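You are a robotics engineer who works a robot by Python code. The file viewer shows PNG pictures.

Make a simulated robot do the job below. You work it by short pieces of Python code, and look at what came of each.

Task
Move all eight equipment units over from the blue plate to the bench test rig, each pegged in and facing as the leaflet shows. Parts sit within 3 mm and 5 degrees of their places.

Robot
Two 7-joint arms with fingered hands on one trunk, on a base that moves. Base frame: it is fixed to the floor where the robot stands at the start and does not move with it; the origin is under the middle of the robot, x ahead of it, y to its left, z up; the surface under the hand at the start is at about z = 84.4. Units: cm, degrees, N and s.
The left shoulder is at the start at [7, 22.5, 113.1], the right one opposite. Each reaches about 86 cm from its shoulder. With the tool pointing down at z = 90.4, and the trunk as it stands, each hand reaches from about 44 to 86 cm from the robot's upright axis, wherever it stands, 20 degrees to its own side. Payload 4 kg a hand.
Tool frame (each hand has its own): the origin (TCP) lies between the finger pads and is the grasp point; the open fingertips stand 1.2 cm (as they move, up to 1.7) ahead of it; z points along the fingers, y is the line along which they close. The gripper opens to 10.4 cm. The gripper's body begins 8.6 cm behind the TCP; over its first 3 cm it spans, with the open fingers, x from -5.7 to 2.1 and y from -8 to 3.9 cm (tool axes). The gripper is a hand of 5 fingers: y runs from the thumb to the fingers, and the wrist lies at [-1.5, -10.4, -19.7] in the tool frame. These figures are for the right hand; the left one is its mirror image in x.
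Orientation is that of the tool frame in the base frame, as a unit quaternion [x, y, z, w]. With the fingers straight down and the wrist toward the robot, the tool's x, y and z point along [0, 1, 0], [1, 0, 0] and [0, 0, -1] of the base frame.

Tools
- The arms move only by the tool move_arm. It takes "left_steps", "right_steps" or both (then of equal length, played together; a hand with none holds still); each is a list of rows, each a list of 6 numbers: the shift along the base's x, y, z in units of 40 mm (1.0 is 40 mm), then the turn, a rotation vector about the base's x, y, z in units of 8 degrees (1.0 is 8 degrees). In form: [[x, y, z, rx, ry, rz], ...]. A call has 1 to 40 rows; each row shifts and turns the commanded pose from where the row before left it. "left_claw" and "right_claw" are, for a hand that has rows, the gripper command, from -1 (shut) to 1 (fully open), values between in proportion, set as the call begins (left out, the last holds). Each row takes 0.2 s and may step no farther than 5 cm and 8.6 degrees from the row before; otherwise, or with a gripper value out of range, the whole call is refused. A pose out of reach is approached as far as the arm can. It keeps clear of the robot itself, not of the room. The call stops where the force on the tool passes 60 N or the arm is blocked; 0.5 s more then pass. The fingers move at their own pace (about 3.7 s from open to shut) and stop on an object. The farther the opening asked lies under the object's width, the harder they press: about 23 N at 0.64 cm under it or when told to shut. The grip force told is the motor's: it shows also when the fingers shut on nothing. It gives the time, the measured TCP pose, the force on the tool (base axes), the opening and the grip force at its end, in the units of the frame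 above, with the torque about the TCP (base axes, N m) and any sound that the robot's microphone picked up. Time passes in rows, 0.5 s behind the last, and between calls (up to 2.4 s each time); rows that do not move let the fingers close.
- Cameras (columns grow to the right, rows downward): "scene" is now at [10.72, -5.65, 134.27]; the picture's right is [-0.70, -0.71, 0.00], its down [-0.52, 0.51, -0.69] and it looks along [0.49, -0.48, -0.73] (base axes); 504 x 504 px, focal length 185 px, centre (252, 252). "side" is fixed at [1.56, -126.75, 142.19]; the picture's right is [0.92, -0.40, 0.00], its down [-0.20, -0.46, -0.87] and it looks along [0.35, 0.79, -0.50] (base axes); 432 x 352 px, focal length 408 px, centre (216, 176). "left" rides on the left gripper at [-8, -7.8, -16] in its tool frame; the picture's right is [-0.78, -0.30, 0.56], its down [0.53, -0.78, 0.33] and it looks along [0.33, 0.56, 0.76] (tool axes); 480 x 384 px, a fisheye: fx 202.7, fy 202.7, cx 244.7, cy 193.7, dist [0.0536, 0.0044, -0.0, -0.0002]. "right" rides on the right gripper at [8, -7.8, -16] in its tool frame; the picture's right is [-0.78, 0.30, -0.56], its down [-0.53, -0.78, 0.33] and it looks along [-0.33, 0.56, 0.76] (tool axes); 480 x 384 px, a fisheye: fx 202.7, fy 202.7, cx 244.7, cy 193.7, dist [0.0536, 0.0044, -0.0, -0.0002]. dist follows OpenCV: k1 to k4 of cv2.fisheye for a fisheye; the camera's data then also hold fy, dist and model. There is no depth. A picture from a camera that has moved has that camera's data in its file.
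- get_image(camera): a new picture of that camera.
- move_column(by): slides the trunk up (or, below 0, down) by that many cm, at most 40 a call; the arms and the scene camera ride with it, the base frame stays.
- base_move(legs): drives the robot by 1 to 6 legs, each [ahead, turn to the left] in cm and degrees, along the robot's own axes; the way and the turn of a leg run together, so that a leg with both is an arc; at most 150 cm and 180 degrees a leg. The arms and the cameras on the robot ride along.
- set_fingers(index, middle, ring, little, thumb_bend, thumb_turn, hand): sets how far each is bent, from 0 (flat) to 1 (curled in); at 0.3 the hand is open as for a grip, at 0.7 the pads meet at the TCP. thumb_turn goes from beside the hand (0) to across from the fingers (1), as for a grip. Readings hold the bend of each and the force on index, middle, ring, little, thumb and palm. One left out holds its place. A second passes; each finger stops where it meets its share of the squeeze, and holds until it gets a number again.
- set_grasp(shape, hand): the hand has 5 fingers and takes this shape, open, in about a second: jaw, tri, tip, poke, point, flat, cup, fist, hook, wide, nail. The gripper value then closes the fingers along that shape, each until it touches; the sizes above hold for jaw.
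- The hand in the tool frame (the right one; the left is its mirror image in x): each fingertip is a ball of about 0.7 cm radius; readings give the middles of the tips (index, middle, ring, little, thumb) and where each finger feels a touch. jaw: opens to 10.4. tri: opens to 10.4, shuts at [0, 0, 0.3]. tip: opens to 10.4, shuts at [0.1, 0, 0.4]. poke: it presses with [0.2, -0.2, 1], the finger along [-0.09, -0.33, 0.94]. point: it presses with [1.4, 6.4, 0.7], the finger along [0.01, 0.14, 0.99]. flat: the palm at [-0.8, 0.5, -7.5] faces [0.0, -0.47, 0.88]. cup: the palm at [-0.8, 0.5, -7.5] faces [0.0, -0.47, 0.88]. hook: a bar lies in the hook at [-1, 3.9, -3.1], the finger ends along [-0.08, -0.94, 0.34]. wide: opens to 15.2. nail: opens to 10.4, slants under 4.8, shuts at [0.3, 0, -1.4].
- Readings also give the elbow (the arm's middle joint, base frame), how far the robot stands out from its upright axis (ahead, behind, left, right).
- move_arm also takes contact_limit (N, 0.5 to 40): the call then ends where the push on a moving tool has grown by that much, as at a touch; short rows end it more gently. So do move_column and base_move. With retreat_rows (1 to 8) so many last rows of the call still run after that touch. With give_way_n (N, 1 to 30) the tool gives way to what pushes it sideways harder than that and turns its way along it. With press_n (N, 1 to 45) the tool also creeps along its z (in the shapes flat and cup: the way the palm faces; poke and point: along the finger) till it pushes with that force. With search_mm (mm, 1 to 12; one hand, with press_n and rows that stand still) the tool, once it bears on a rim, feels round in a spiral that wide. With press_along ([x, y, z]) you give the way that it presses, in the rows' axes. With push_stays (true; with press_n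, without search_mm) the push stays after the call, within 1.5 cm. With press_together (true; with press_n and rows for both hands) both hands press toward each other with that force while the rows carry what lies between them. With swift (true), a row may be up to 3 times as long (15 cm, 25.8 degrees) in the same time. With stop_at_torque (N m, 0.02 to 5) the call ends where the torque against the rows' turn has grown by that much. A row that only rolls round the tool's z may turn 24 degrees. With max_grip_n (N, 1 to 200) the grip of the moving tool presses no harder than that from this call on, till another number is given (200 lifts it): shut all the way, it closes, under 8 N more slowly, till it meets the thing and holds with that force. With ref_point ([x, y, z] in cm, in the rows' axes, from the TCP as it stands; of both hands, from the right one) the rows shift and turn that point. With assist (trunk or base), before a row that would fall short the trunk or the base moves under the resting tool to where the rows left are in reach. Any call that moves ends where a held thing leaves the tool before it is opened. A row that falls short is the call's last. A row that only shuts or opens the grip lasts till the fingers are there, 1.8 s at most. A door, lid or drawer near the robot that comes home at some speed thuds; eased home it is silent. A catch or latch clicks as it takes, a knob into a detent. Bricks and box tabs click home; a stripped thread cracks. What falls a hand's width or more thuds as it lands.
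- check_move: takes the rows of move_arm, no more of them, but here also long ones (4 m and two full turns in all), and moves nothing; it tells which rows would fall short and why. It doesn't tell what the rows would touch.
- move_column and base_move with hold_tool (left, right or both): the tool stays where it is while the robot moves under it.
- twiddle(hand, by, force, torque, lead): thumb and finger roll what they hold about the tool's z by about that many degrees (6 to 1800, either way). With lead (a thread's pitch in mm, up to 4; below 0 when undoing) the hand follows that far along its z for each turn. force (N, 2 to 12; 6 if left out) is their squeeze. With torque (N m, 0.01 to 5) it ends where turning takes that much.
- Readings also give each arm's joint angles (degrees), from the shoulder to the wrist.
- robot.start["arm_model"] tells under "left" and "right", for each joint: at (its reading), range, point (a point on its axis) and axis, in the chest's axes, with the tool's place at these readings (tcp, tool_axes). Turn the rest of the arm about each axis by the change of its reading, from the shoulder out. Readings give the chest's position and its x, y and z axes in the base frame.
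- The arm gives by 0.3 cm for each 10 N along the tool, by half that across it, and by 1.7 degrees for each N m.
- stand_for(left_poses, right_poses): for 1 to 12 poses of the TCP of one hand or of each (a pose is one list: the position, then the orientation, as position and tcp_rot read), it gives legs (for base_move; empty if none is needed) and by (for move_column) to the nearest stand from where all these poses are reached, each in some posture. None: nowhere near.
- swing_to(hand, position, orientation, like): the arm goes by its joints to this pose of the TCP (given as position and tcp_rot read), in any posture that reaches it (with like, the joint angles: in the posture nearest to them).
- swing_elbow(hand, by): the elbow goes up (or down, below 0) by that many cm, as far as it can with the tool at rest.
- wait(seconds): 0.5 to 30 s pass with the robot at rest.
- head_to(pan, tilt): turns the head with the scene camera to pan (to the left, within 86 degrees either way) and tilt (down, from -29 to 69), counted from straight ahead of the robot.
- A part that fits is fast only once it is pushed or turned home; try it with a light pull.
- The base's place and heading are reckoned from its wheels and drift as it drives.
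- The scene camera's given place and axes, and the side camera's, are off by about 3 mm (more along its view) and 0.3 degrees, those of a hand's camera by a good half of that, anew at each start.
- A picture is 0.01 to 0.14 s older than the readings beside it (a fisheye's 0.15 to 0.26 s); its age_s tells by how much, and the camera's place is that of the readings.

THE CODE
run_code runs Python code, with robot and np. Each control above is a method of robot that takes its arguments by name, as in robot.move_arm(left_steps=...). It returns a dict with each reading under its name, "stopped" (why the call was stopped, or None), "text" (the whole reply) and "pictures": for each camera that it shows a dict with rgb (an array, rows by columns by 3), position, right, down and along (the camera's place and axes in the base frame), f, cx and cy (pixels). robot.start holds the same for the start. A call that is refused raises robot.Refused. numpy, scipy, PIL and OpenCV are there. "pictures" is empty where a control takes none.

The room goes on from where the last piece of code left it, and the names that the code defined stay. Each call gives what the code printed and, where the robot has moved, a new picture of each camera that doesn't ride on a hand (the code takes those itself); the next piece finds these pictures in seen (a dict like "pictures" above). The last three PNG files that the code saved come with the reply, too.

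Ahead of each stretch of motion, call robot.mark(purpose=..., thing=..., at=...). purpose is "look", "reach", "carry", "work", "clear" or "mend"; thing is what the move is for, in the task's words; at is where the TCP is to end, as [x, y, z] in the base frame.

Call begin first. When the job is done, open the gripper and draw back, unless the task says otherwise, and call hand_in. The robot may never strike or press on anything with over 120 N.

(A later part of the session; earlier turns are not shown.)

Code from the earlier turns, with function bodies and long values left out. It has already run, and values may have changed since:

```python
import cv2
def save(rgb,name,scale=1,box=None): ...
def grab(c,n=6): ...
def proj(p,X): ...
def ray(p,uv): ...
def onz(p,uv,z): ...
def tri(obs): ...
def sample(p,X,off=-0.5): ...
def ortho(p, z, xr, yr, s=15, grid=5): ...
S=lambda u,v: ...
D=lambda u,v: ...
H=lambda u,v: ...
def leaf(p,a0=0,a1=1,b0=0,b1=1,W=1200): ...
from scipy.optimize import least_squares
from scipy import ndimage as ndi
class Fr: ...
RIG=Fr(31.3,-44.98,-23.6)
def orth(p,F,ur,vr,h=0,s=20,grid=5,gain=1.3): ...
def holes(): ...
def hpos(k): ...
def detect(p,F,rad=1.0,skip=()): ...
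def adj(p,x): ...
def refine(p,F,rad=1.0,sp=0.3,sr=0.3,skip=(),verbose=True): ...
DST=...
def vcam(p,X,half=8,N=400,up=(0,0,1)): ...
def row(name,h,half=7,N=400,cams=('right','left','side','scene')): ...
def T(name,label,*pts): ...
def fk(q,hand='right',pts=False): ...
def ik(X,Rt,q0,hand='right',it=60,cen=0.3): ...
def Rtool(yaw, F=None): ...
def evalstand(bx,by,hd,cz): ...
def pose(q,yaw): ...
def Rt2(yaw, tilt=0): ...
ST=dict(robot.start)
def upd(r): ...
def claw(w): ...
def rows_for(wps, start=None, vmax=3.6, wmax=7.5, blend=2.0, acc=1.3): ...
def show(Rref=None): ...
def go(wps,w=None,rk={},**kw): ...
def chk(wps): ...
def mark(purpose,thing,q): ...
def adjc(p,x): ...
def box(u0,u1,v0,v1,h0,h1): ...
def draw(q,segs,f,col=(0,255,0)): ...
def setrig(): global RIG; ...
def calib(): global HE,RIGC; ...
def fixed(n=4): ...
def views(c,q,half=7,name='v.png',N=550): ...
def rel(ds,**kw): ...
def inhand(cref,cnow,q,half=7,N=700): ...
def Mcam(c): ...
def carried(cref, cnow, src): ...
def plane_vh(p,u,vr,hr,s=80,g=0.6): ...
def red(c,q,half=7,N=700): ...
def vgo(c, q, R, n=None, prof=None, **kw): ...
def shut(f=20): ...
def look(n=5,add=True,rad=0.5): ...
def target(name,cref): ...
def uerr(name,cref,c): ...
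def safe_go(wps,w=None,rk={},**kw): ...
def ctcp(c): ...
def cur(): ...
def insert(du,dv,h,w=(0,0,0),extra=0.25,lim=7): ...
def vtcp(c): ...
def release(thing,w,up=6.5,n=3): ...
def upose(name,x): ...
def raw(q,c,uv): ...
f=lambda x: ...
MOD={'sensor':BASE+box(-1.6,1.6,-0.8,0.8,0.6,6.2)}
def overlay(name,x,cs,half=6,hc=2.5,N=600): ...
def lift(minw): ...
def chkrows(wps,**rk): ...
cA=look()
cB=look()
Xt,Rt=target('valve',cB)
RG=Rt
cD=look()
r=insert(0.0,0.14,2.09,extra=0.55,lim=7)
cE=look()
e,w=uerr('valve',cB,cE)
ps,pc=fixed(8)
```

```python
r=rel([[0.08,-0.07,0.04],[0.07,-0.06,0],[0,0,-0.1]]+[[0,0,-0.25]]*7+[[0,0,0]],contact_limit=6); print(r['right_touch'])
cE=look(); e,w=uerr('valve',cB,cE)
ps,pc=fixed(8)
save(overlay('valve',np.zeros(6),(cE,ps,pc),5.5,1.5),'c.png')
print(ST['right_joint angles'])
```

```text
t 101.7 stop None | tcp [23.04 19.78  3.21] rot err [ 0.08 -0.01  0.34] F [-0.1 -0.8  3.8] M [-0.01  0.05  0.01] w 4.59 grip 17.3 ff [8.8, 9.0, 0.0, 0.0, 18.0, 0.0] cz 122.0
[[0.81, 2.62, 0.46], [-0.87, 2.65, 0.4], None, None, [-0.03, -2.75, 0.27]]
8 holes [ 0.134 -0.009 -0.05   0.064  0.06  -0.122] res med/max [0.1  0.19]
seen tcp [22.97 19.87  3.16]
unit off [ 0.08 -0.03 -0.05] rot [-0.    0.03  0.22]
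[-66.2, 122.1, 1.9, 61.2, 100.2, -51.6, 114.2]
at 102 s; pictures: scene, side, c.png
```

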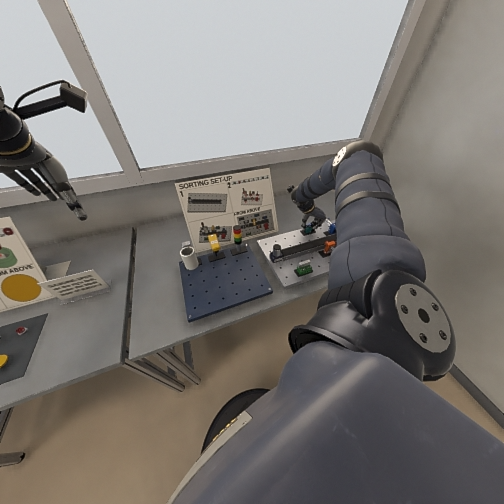

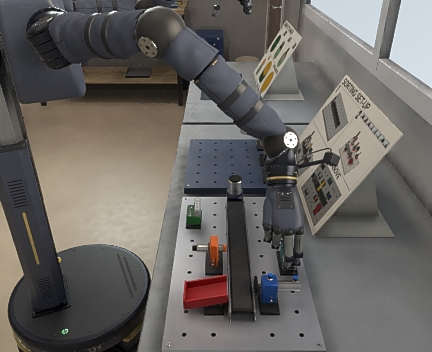

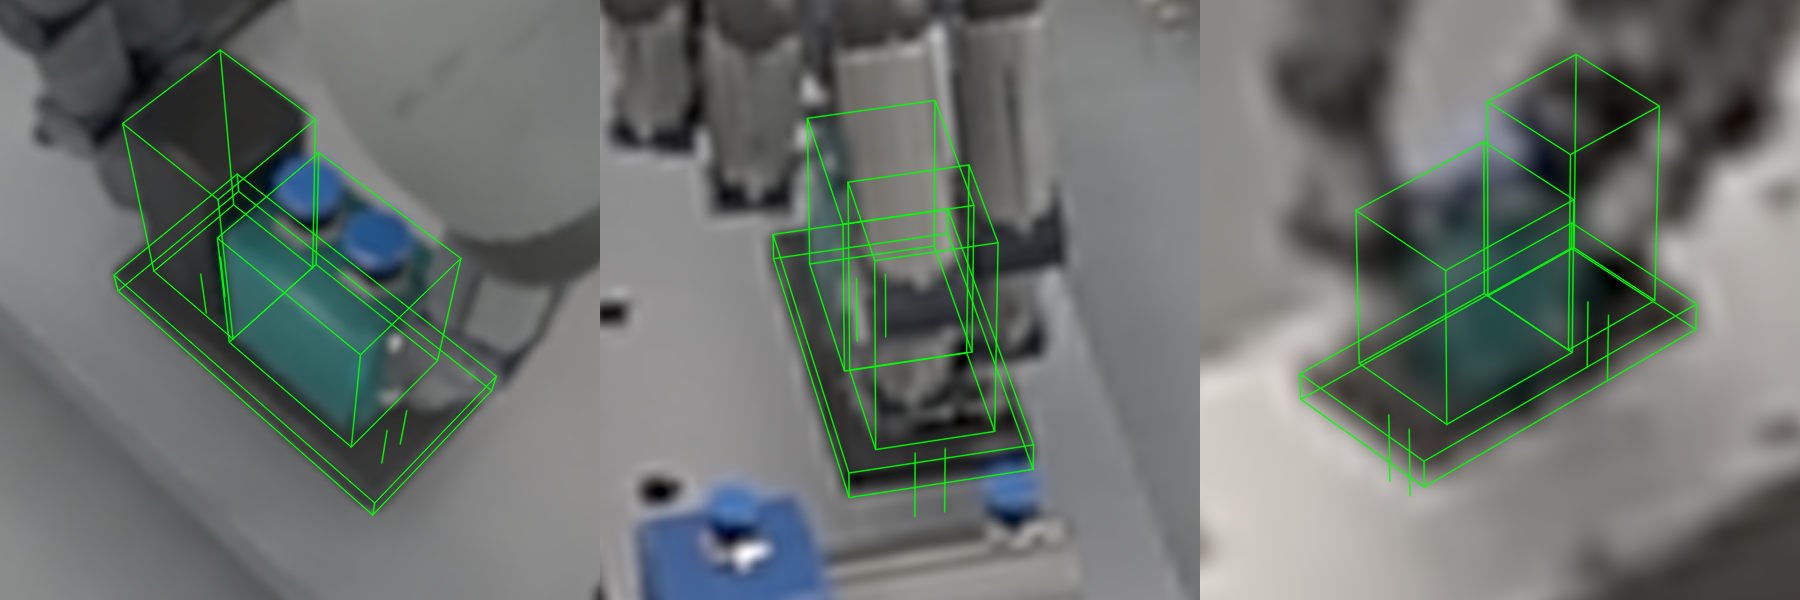

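```python
x=RIG.l(cur()[0]); mark('clear','teal valve unit',x+[0,0,7])
rel([[0,0,0.15],[0,0,0]],right_claw=claw(6.6))
x,Rn=cur(); x=RIG.l(x)
RG=Rt2(90)
mark('reach','yellow scanner unit',[-23,19.7,11.25])
r=safe_go([(x+[0,0,7.5],Rn),([2,16,18.5],Rt2(0)),([-21.5,19.5,18],Rt2(87)),([-22.85,19.7,16.5],RG),([-22.85,19.7,14.5],RG)],w=5.0,rk=dict(vmax=3.8,wmax=8.3,blend=1.5,acc=1.0))
print(r['right_joint angles'],r['right_elbow'],r['right_fingertips'])
c=look()
def cyl(cu,cv,r,h0,h1,n=20):
    a=np.linspace(0,2*np.pi,n+1); return [(np.array([cu+r*np.cos(a[i]),cv+r*np.sin(a[i]),h]),np.array([cu+r*np.cos(a[i+1]),cv+r*np.sin(a[i+1]),h])) for h in (h0,h1) for i in range(n)]
BASE=box(-3.4,3.4,-1.7,1.7,0,0.75)+[(np.array([u,dv,0.]),np.array([u,dv,-1.4])) for u in(-2.5,2.5) for dv in(-0.28,0.28)]
MOD['scan']=BASE+box(-1,1,-0.5,1.5,0.75,10)+box(-1.4,1.4,-6.2,1.5,10,11.8)
MOD['mag']=BASE+box(-1.5,1.5,-0.5,1.5,0.75,11.5)+cyl(0,-5,2.2,5,12.6)
MOD['light']=BASE+cyl(0,0,1.5,5.5,13.5)+cyl(0,0,0.8,0.75,5.5)
q=vcam(c,RIG.w([-27,18,7]),10,850)
draw(q,MOD['scan'],lambda a:RIG.w(a+[-23,20,0]));draw(q,MOD['mag'],lambda a:RIG.w(a+[-33,20,0]))
save(np.hstack([q['rgb'],vcam(c,RIG.w([-27,18,7]),10,850)['rgb']]),'b.png')
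ps,pc=fixed(8); save(plane_vh(ps,-21.6,(11,24),(5,16),70),'a.png')
save(leaf(c,0.5,1,0.0,1,800),'c.png')
```

```text
t 102.5 stop None | tcp [23.06 19.92  3.07] rot err [-0.12 -0.05  0.21] F [-0.2 -0.2  0.1] M [-0.03 -0.01  0.  ] w 5.63 grip 0.0 ff [0.1, 0.0, 0.1, 0.1, 0.1, 0.0] cz 122.1
t 108.6 stop None | tcp [-23.07  19.62  14.47] rot err [-0.16  0.02 -0.07] F [-0.5 -0.6 -0.3] M [ 0.04 -0.01 -0.01] w 4.92 grip 0.1 ff [0.1, 0.1, 0.1, 0.0, 0.0, 0.0] cz 122.0
[-66.5, 128.1, 44.2, 75.9, 149.8, -50.6, -72.1] [27.1, -47.8, 129.25] [[0.94, 3.19, 0.41], [-0.89, 3.18, 0.38], [-2.54, -0.66, -5.5], [-3.63, -0.77, -6.21], [0.04, -3.29, 0.3]]
21 holes [ 0.089  0.011  0.124 -0.167  0.071  0.018] res med/max [0.07 0.17]
seen tcp [-23.07  19.69  14.57]
at 109 s; pictures: scene, side, b.png, a.png, c.png
```

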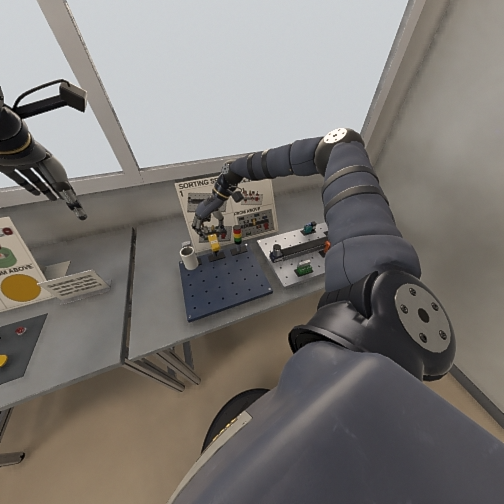

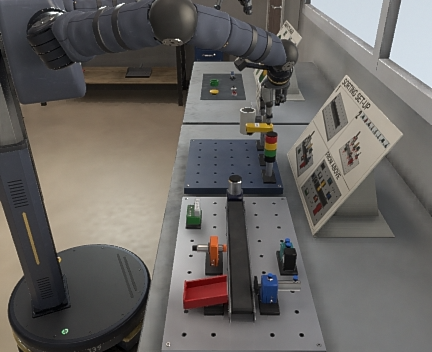

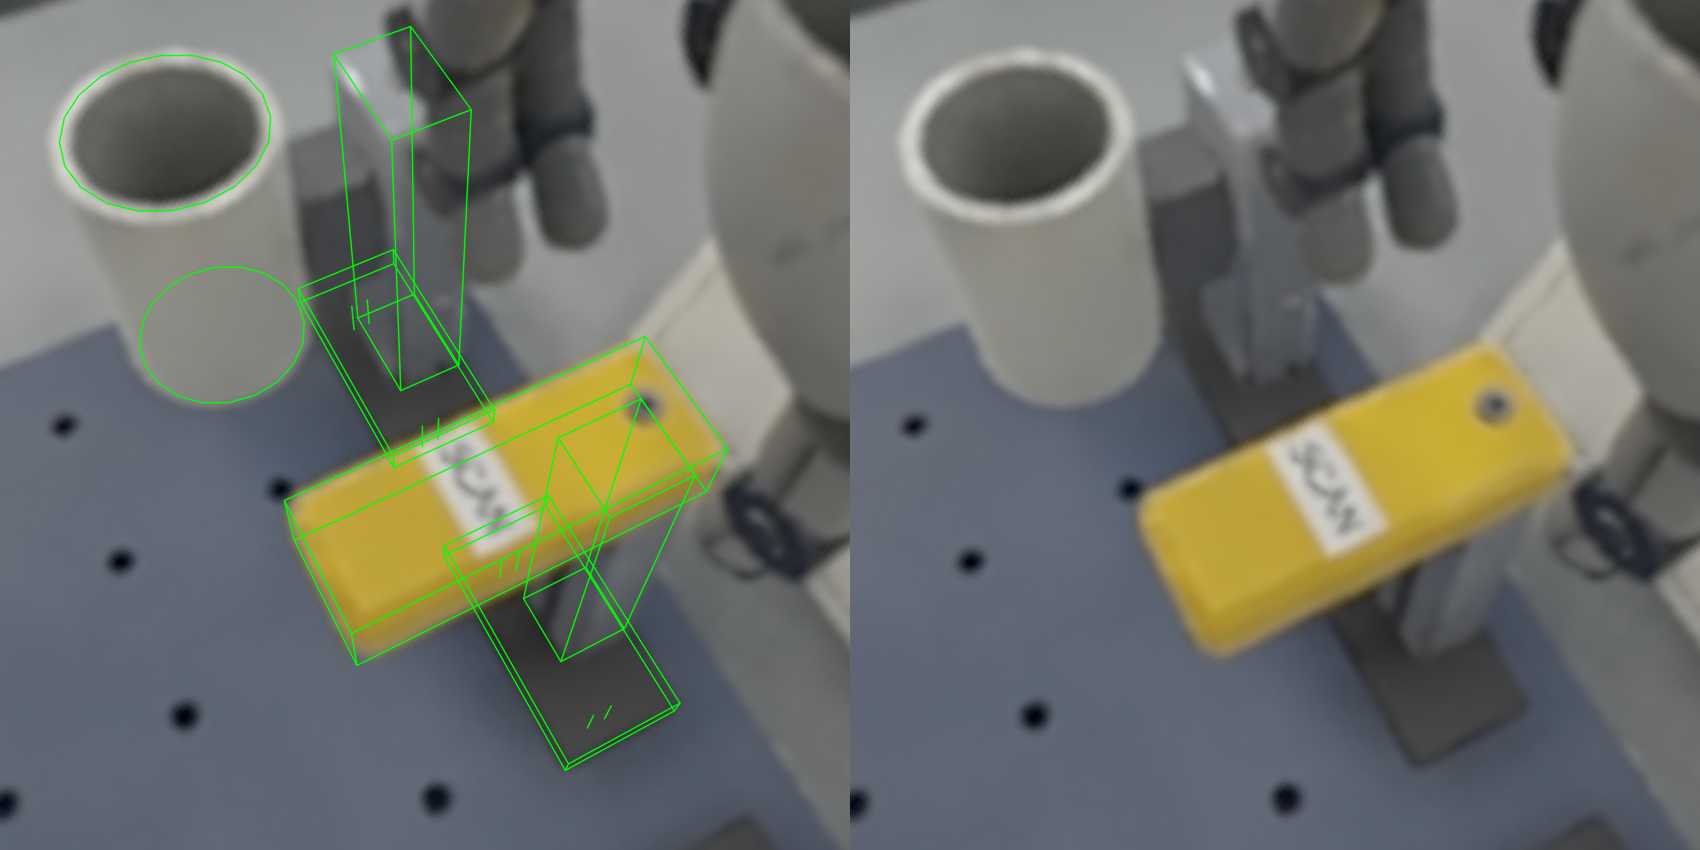

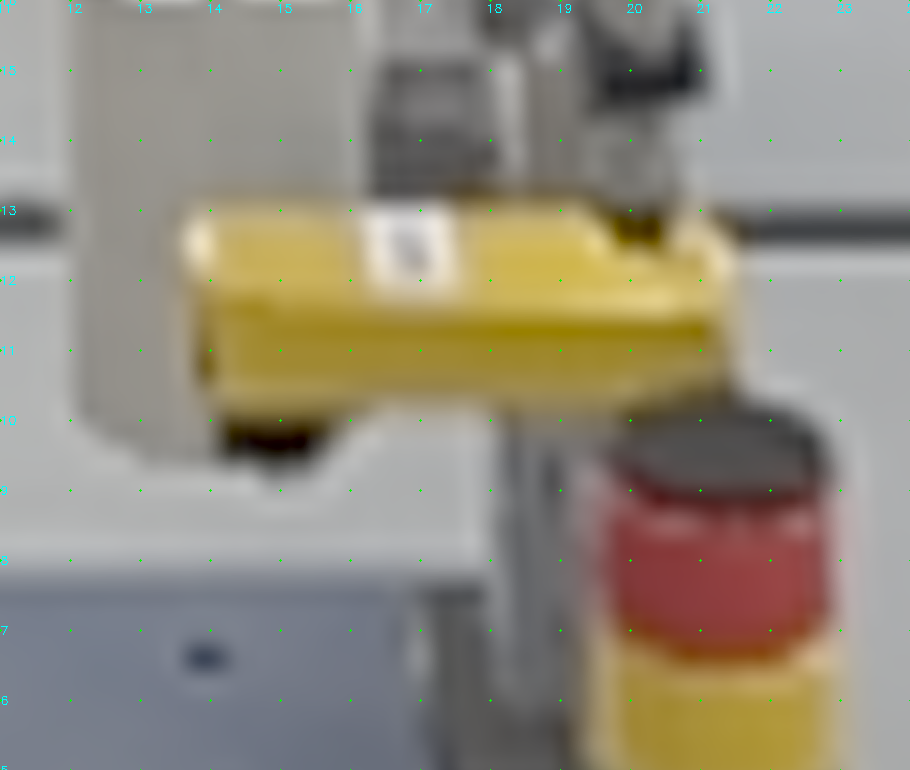

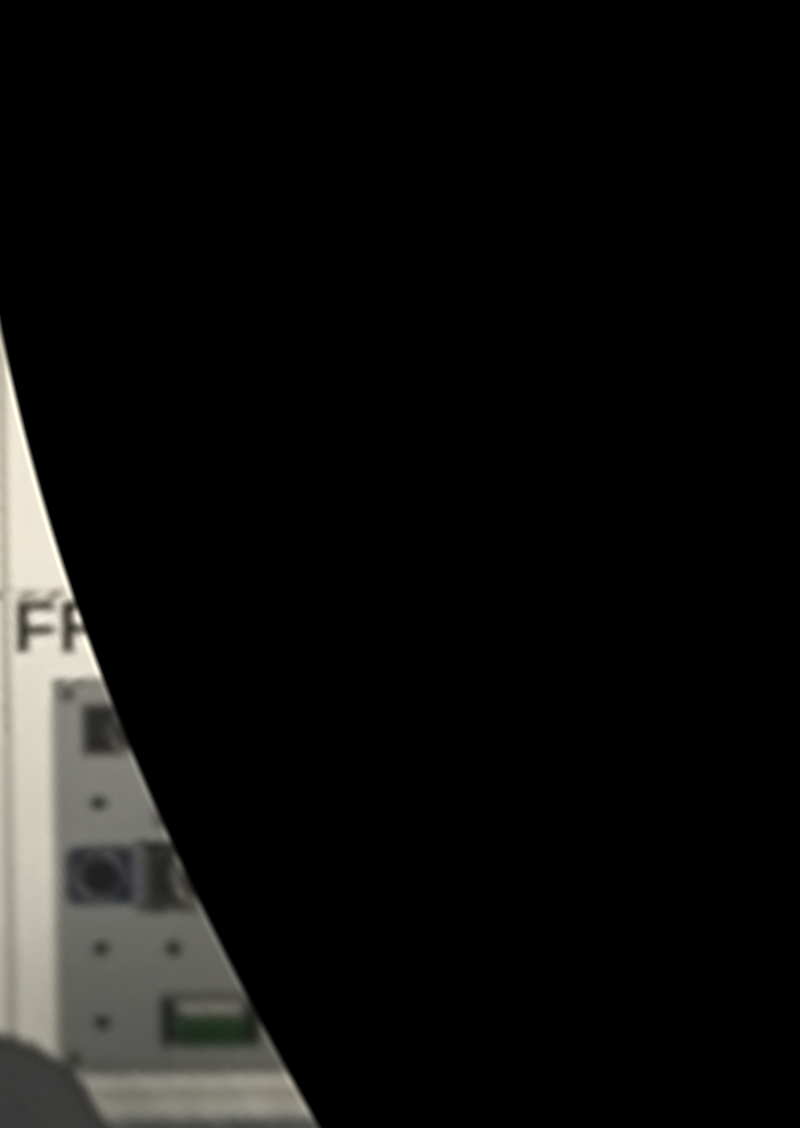

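```python
chkrows([([-23,19.7,11.35],RG),([-23,19.7,15.3],RG),([-18,13.5,18],RG),([0,14.3,20],RG),([16.5,14.7,18],RG),([17.5,14.7,15],RG),([17.5,14.7,11],RG)],vmax=3.2,blend=0.5)
for t in (0,10):
    for pos in ([-23,19.7,11.35],[17.5,14.7,11.3],[17.5,14.7,18]):
        q,e,m=ik(RIG.w(pos)-[0,0,122],Rt2(90,t),ST['right_joint angles']); print(t,pos,np.round(q),round(e,2),round(m))
```

```text
21 every row is in reach
right fingertips at the last pose, as now bent (base frame): [[38.4, -64.0, 94.9], [40.0, -64.7, 94.9], [39.9, -68.9, 100.8], [40.9, -69.5, 101.5], [36.6, -70.3, 95.0]]
0 [-23, 19.7, 11.35] [-66. 131.  38.  75. 158. -47. -79.] 1.89 0
0 [17.5, 14.7, 11.3] [ -66.  105.   26.   36.  162.  -89. -120.] 1.25 0
0 [17.5, 14.7, 18] [ -52.  103.   29.   39.  148.  -96. -112.] 0.0 14
10 [-23, 19.7, 11.35] [-64. 127.  37.  85. 149. -34. -77.] 0.0 2
10 [17.5, 14.7, 11.3] [ -36.   93.   15.   51.  144.  -80. -118.] 0.0 20
10 [17.5, 14.7, 18] [ -19.   88.   23.   53.  125.  -92. -106.] 0.0 23
at 109 s; pictures: scene, side
```

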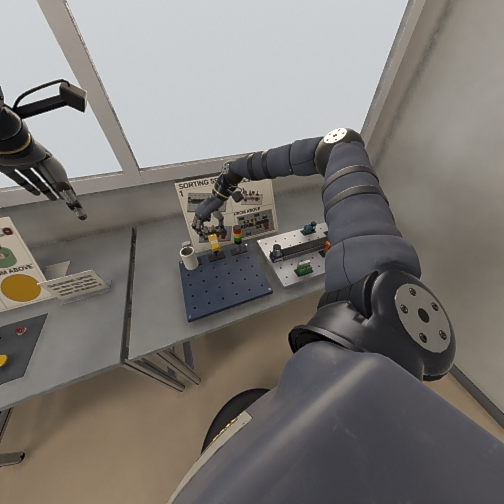

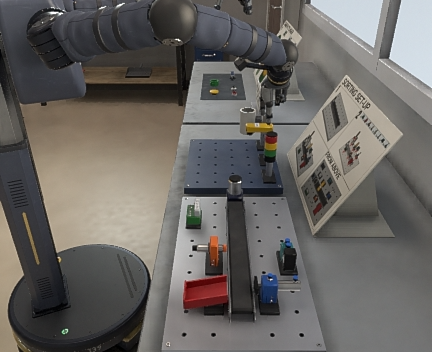

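```python
r=upd(robot.swing_elbow(hand='right',by=-15)); show(RG); print(r['right_joint angles'],r['right_elbow'])
c=look()
vgo(c,[-23.03,19.6,11.35],RG,right_claw=claw(4.2),prof=[0.6,1.1,1.0,0.5])
cA=look(); x=vtcp(cA)[0]; assert np.abs(x-[-23,19.6,11.35]).max()<0.3
r=shut(22); print(r['right_fingertips'])
cB=look()
save(np.hstack([vcam(k,RIG.w([-23,18.5,7]),8,700)['rgb'] for k in (cA,cB)]),'a.png')
```

```text
t 109.1 stop None | tcp [-23.03  19.62  14.47] rot err [-0.15  0.01 -0.11] F [ 0.   0.2 -0.3] M [-0.01 -0.05 -0.01] w 4.92 grip 0.0 ff [0.0, 0.0, 0.0, 0.0, 0.0, 0.0] cz 122.0
[-66.4, 128.1, 44.2, 76.0, 149.7, -50.6, -72.1] [27.32, -47.59, 129.53]
21 holes [ 0.107  0.021  0.115 -0.115  0.089  0.015] res med/max [0.08 0.18]
seen tcp [-23.06  19.7   14.56]
t 110.3 stop None | tcp [-23.12  19.53  11.31] rot err [-0.17  0.07 -0.12] F [0.  0.4 0.5] M [-0.03 -0.01  0.01] w 4.08 grip 0.0 ff [0.0, 0.1, 0.0, 0.0, 0.0, 0.0] cz 122.1
22 holes [-0.007 -0.011  0.083 -0.16   0.094  0.031] res med/max [0.11 0.48]
seen tcp [-23.06  19.52  11.36]
t 111.8 stop None | tcp [-23.1   19.53  11.32] rot err [-0.14  0.11 -0.13] F [-0.3  0.5 -0.4] M [-0.02  0.05 -0.01] w 2.50 grip 22.4 ff [10.2, 10.0, 0.0, 0.0, 20.2, 0.1] cz 122.1
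[[0.79, 1.5, 0.39], [-0.81, 1.47, 0.32], None, None, [0.05, -1.43, 0.3]]
[[0.82, 1.98, 0.38], [-0.76, 1.98, 0.32], [-2.43, -0.69, -5.98], [-3.65, -0.8, -6.53], [0.03, -1.87, 0.29]]
22 holes [-0.017  0.042 -0.042 -0.255  0.088  0.016] res med/max [0.09 0.45]
seen tcp [-23.06  19.5   11.25]
at 112 s; pictures: scene, side, a.png
```

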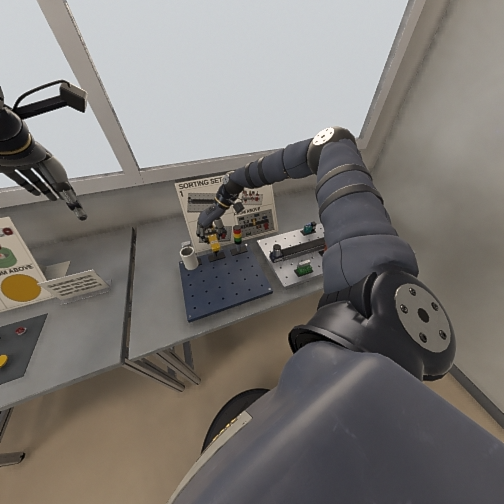

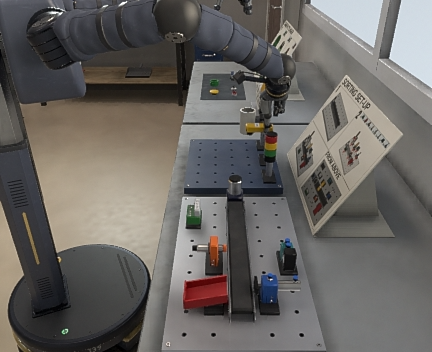

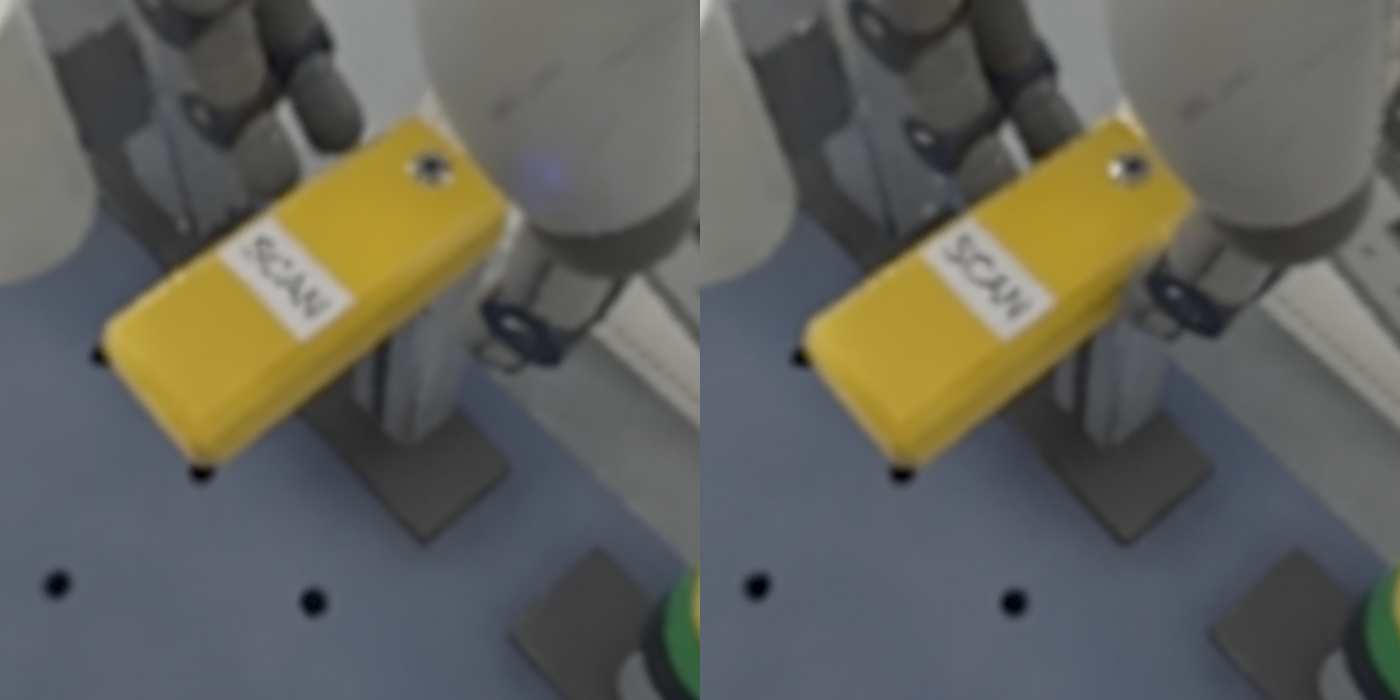

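```python
Xt,Rt=target('scan',cB); print(Xt)
mark('carry','yellow scanner unit',Xt)
lift(2.2)
RG=Rt
r=safe_go([([-22.5,18.5,16.5],RG),([-18,13.3,18.5],RG),([0,14.2,20.5],RG),(Xt+[-1.2,0,7],RG),(Xt+[0,0,5],RG),(Xt+[0,0,2.0],RG)],rk=dict(vmax=3.0,blend=1.5,acc=0.7))
print(r['right_joint angles'],r['right_elbow'],r['right_touch'])
cD=look(); e,w=uerr('scan',cB,cD)
save(inhand(cB,cD,[-23,18.5,7],8),'a.png')
ps,pc=fixed(8); save(plane_vh(ps,20,(8,20),(-2,16),55),'b.png')
save(overlay('scan',np.r_[e,w],(cD,ps,pc),5,1.5),'c.png')
```

```text
[17.43847551 14.49818305 11.24763878]
t 113.1 stop None | tcp [-23.11  19.61  13.97] rot err [-0.13  0.03 -0.16] F [-0.2  0.1 -1.6] M [ 0.01 -0.02  0.04] w 2.40 grip 22.4 ff [10.0, 10.0, 0.0, 0.0, 20.0, 0.1] cz 122.1
[[0.74, 1.51, 0.35], [-0.78, 1.54, 0.39], None, None, [0.02, -1.45, 0.23]]
t 117.6 stop None | tcp [17.39 14.39 13.36] rot err [0.3  0.32 0.14] F [-0.5  0.3 -2.7] M [-0.02 -0.03  0.01] w 2.39 grip 21.4 ff [10.0, 10.0, 0.0, 0.0, 20.0, 0.0] cz 122.0
[-57.4, 103.0, 23.2, 40.1, 156.1, -89.7, -117.1] [14.96, -54.31, 125.12] [[0.86, 1.49, 0.44], [-0.85, 1.53, 0.3], None, None, [-0.01, -1.51, 0.29]]
29 holes [-0.001 -0.072  0.246 -0.104  0.071 -0.044] res med/max [0.08 0.72]
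seen tcp [17.49 14.42 13.58]
unit off [ 0.02 -0.03  2.34] rot [0.28 0.2  0.1 ]
at 118 s; pictures: scene, side, a.png, b.png, c.png
```

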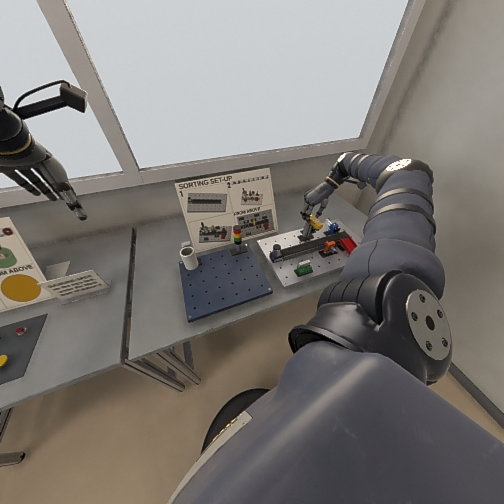

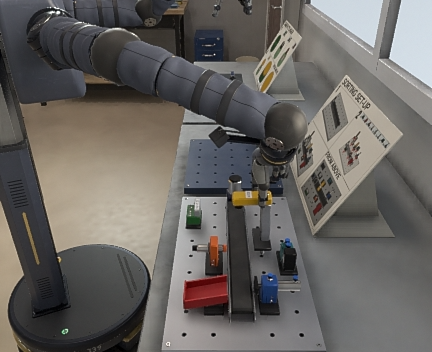

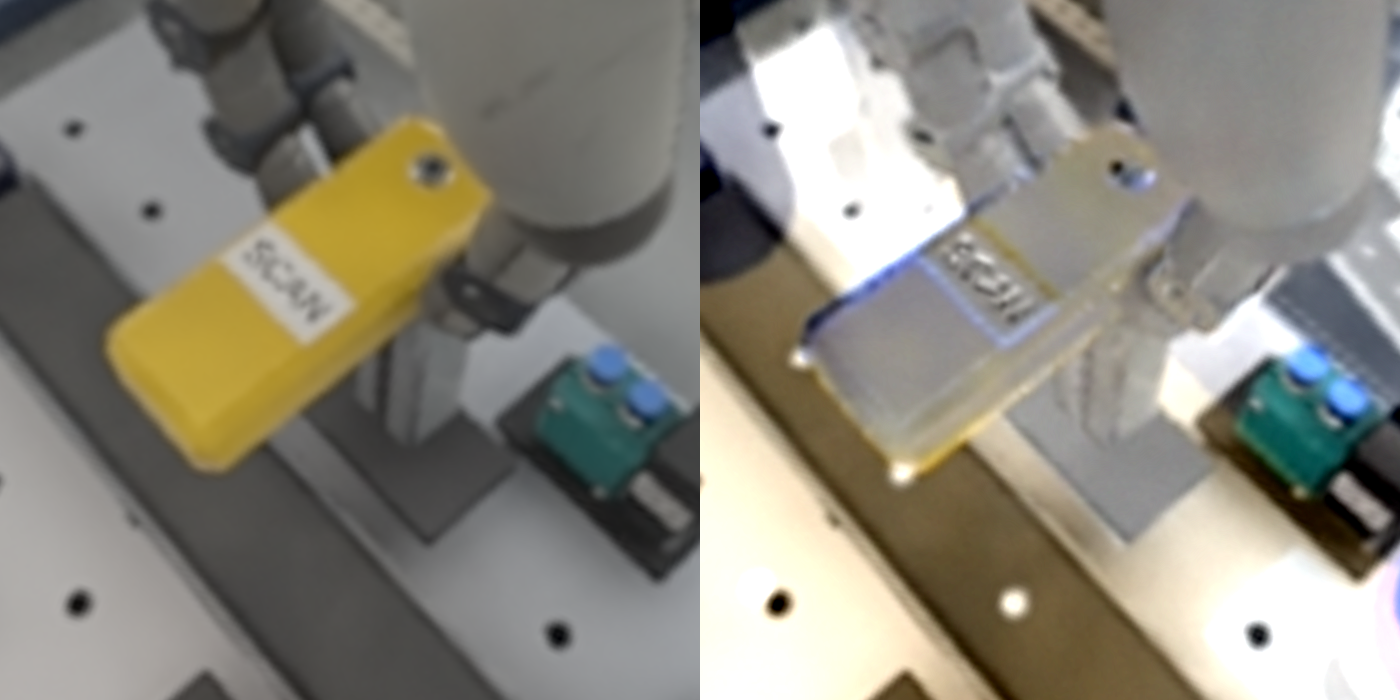

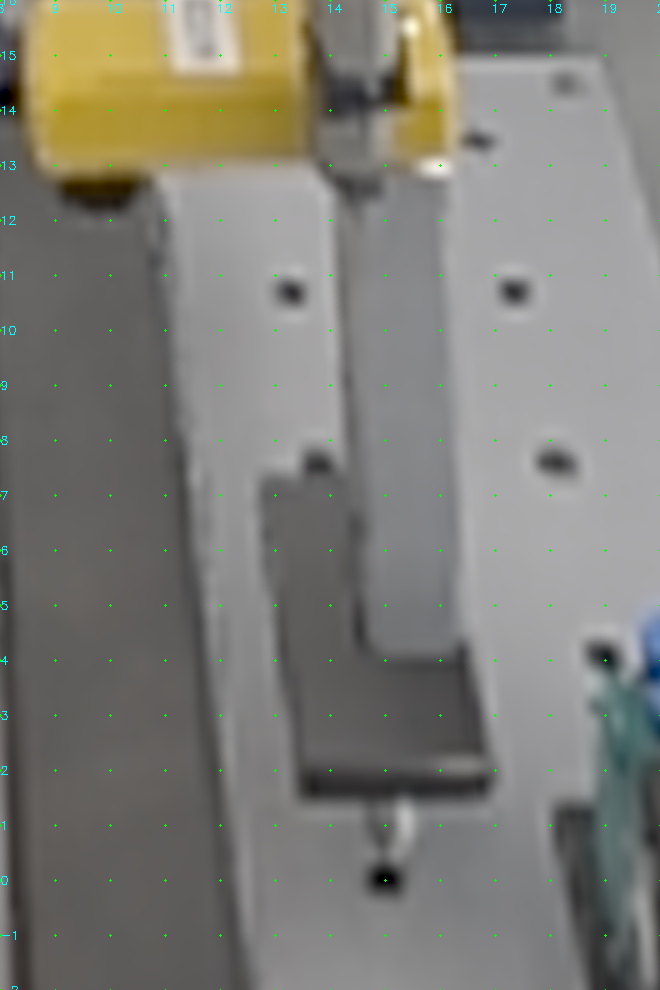

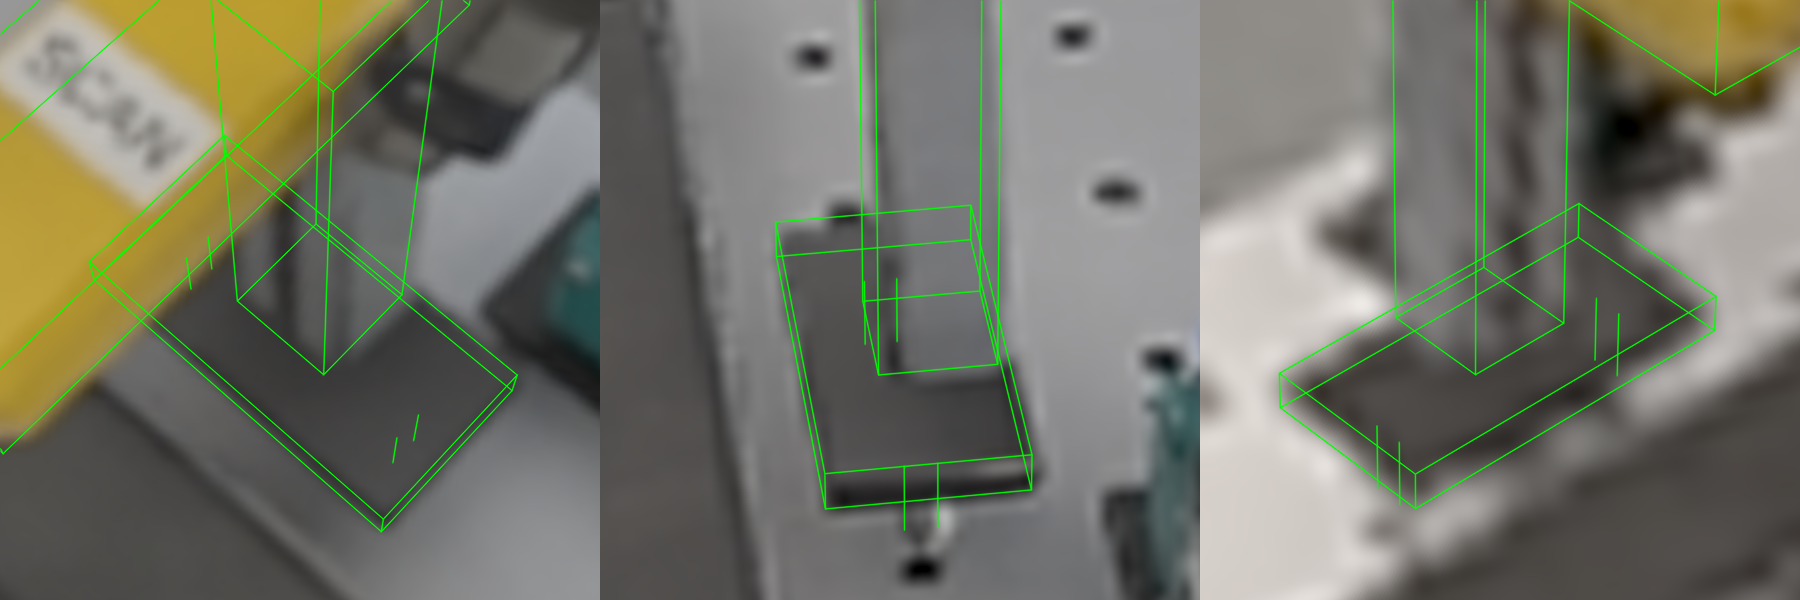

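```python
r=insert(-0.03,-0.04,2.25,extra=0.55,lim=6)
cE=look(); e,w=uerr('scan',cB,cE)
ps,pc=fixed(8)
save(overlay('scan',np.zeros(6),(cE,ps,pc),5,1.5),'c.png')
print(ST['right_joint angles'])
```

```text
t 119.4 stop stopped in row 6 (right hand): the force on the tool changed by as much as was asked; the commanded pose now lies on the row's line, as far along as the tool got | tcp [17.59 14.45 12.61] rot err [0.4  0.14 0.06] F [-0.7 -0.2  0. ] M [-0.   -0.04  0.01] w 2.28 grip 22.0 ff [10.1, 10.8, 0.0, 0.0, 20.5, 0.1] cz 122.1
["stopped in row 6 (right hand): the force on the tool changed by as much as was asked; the commanded pose now lies on the row's line, as far along as the tool got"]
[[1.03, 1.52, 0.4], [-0.79, 1.48, 0.42], None, None, [-0.06, -1.52, 0.29]]
30 holes [0.052 0.089 0.009 0.079 0.031 0.056] res med/max [0.1 0.7]
seen tcp [17.47 14.43 12.61]
unit off [-0.01  0.    1.37] rot [0.34 0.2  0.11]
[-59.9, 103.2, 23.7, 39.7, 157.6, -89.0, -118.0]
at 119 s; pictures: scene, side, c.png
```

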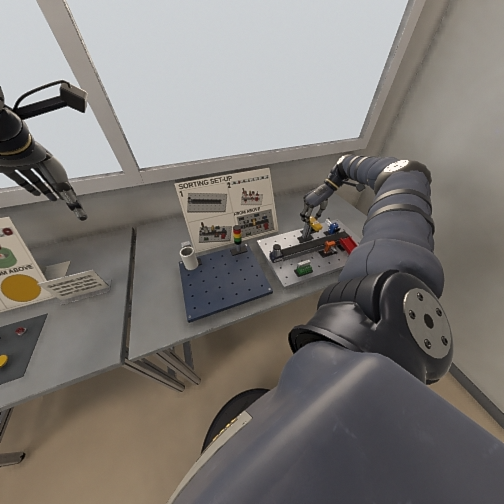

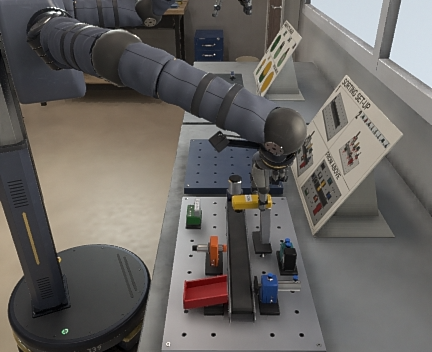

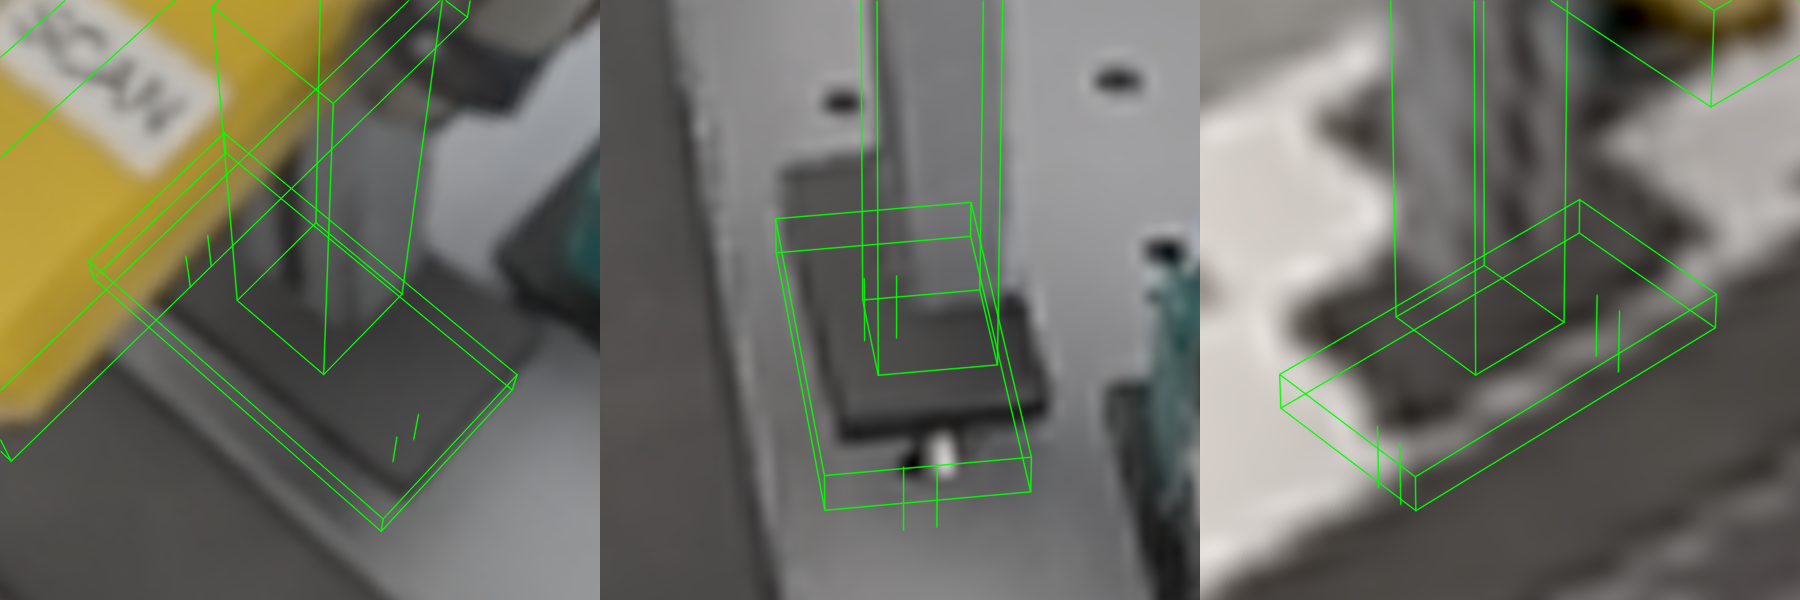

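```python
def edgefit(name,x0,cs,boxes,rng=0.3,prior=(0.3,0.3,0.1,1.5,1.5,3),it=4,minG=6):
    x=np.array(x0,float); 
    for k in range(it):
        f=upose(name,x); obs=[]
        for ci,cam in enumerate(cs):
            o=np.asarray(cam['position'])
            for bx in boxes:
                lo=np.array(bx[0::2],float); hi=np.array(bx[1::2],float); cen=(lo+hi)/2
                for a,b in box(*bx):
                    m=(a+b)/2; ax=int(np.argmax(np.abs(a-b))); vis=[]
                    for j in range(3):
                        if j==ax: continue
                        n=np.zeros(3); n[j]=np.sign(m[j]-cen[j]); vis.append((f(m+n)-f(m))@(o-f(m))>0)
                    if vis[0]==vis[1]: continue
                    Ln=np.linalg.norm(a-b)
                    if Ln<1.5: continue
                    for t in np.arange(0.5,Ln-0.45,0.4)/Ln:
                        P=a+(b-a)*t; uv=proj(cam,f(P)); tg=proj(cam,f(P+(b-a)/Ln*0.2))-uv; nn=np.array([-tg[1],tg[0]])/np.linalg.norm(tg)
                        pxcm=cam['f']/np.linalg.norm(f(P)-o); rr=max(rng*pxcm*(1 if k<2 else 0.5),1.3); ss=np.arange(-rr-0.3,rr+0.31,0.1)
                        pts=uv[None,None]+ss[None,:,None]*nn+np.array([-1,-.5,0,.5,1])[:,None,None]*tg-0.5
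                        pr=cv2.remap(np.asarray(cam['rgb'],np.float32),pts[...,0].astype(np.float32),pts[...,1].astype(np.float32),cv2.INTER_CUBIC).mean(0)
                        g=np.linalg.norm(ndi.gaussian_filter1d(pr,3,axis=0,order=1,mode='nearest'),axis=1)*10/1.73; i=np.argmax(g)
                        if g[i]>minG and 5<i<len(ss)-6: obs.append((ci,P,uv+ss[i]*nn,nn))
        def res(xx):
            ff=upose(name,xx); return np.r_[[(proj(cs[ci],ff(P))-uv)@nn/0.35 for ci,P,uv,nn in obs],(xx-x0)/np.array(prior)]
        x=least_squares(res,x,loss='cauchy').x
    print(len(obs),'edge pts; pose',np.round(x,2),'pegs',np.round(RIG.l(upose(name,x)([[-2.5,0,-1.4],[2.5,0,-1.4]]))-[*DST[name][:2],0],2).tolist())
    return x,obs
BB=(-3.4,3.4,-1.7,1.7,0,0.6)
for n in ('valve','sensor','term'): edgefit(n,np.zeros(6),(cE,ps),[BB])
xs,ob=edgefit('scan',np.r_[e+[0,0.15,0],w],(cE,ps),[BB,(-1.4,1.4,-6.2,1.5,10.25,11.7)])
def ov2(name,x,cs,half=5,hc=1.5,N=800):
    M=MOD[name]; MOD[name]=box(*BB)+BASE[12:]; im=overlay(name,x,cs,half,hc,N); MOD[name]=M; return im
save(ov2('scan',xs,(cE,ps),4.5,0.5),'c.png')
save(inhand(cB,cE,[-23,18.5,7],8),'a.png')
```

```text
64 edge pts; pose [ 0.05 -0.1   0.19  1.26  1.05  0.72] pegs [[2.52, -0.04, -1.25], [-2.48, -0.11, -1.16]]
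84 edge pts; pose [ 0.08 -0.02  0.69 -0.59 10.88 -1.15] pegs [[2.27, -0.08, -1.16], [-2.64, 0.02, -0.21]]
82 edge pts; pose [ 0.09  0.07  0.23 -0.18  0.16 -0.29] pegs [[2.58, 0.05, -1.18], [-2.42, 0.07, -1.17]]
146 edge pts; pose [ 0.16  0.09  1.46  1.11 -0.14  2.5 ] pegs [[-2.33, 0.01, 0.05], [2.66, 0.23, 0.07]]
at 119 s; pictures: c.png, a.png
```

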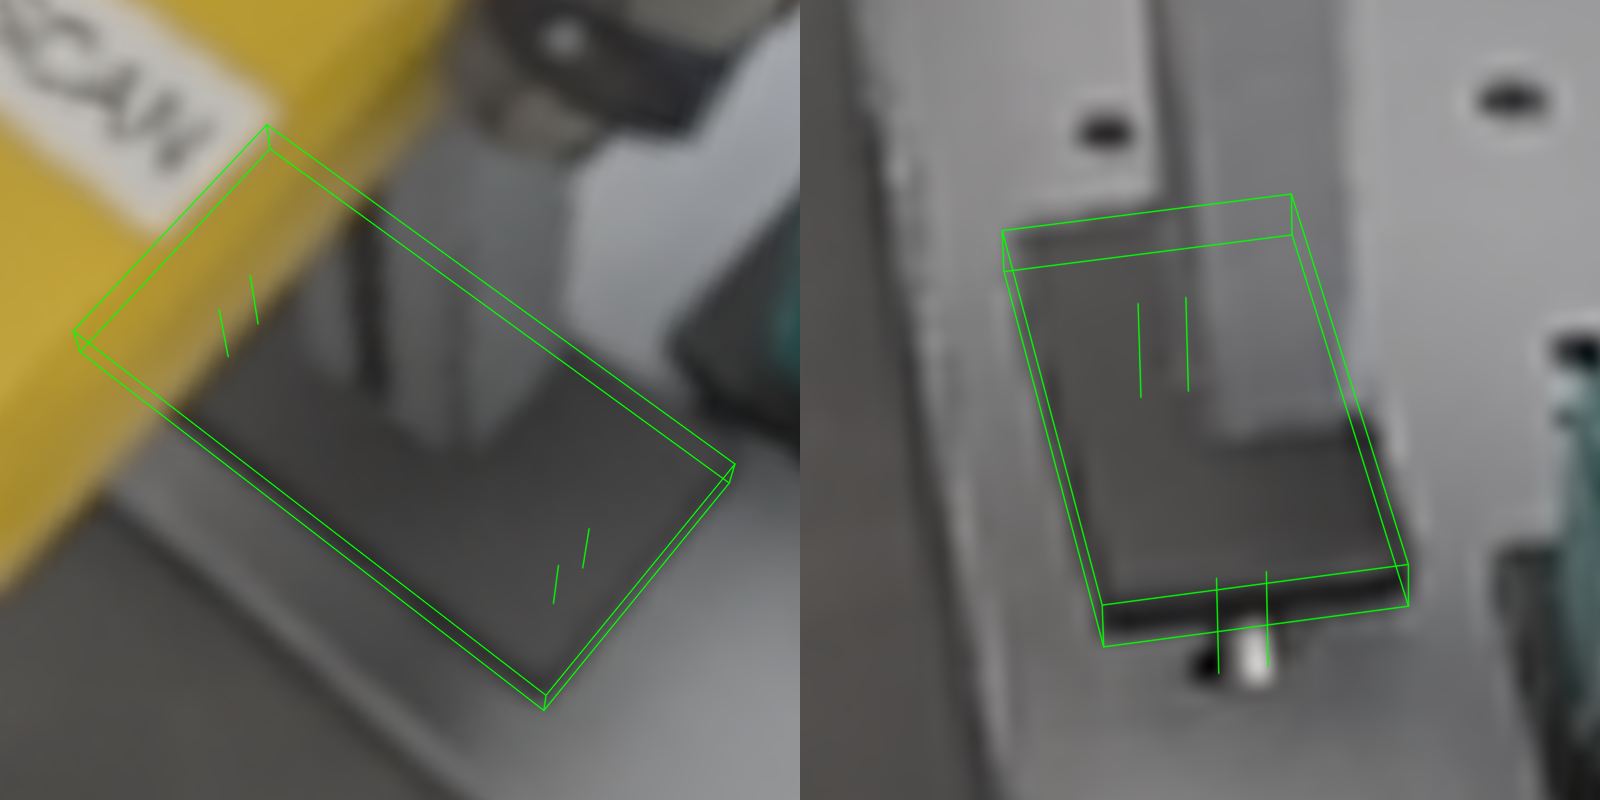

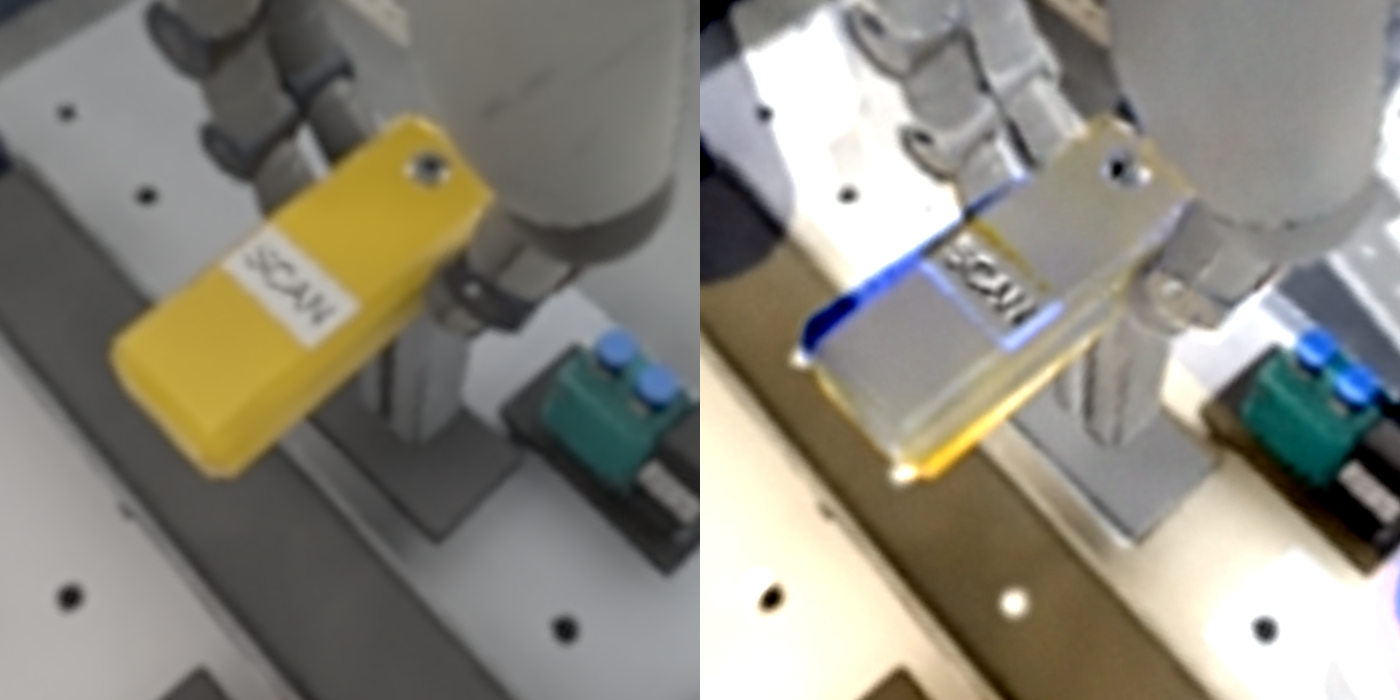

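```python
mark('mend','yellow scanner unit',[17.35,14.45,11.2])
r=rel([[0,0,0.25],[-0.07,0,0.03,-0.4,0,-1.15],[-0.07,0,0,-0.4,0,-1.15]]); print(r['right_touch'])
cE=look(); e,w=uerr('scan',cB,cE)
ps,pc=fixed(8)
xs,ob=edgefit('scan',np.r_[0,0,e[2],0,0,0],(cE,ps),[BB,(-1.4,1.4,-6.2,1.5,10.25,11.7)])
save(ov2('scan',np.r_[0,0,e[2],0,0,0],(cE,ps),4.5,0.5),'c.png')
```

```text
t 120.6 stop None | tcp [17.35 14.31 12.7 ] rot err [-0.72  0.16 -2.05] F [ 0.5 -1.2 -2.5] M [0.02 0.03 0.02] w 2.27 grip 21.4 ff [10.0, 10.3, 0.1, 0.0, 20.2, 0.0] cz 122.1
[[0.96, 1.53, 0.44], [-0.86, 1.5, 0.43], None, None, [0.05, -1.49, 0.34]]
28 holes [ 0.06  -0.005  0.043 -0.174  0.039 -0.111] res med/max [0.1  0.54]
seen tcp [17.4  14.39 12.73]
unit off [-0.02 -0.25  1.47] rot [-0.68 -0.01 -2.16]
151 edge pts; pose [ 0.12 -0.16  1.5   0.19 -0.15 -0.27] pegs [[-2.38, -0.15, 0.1], [2.62, -0.17, 0.11]]
at 121 s; pictures: scene, side, c.png
```

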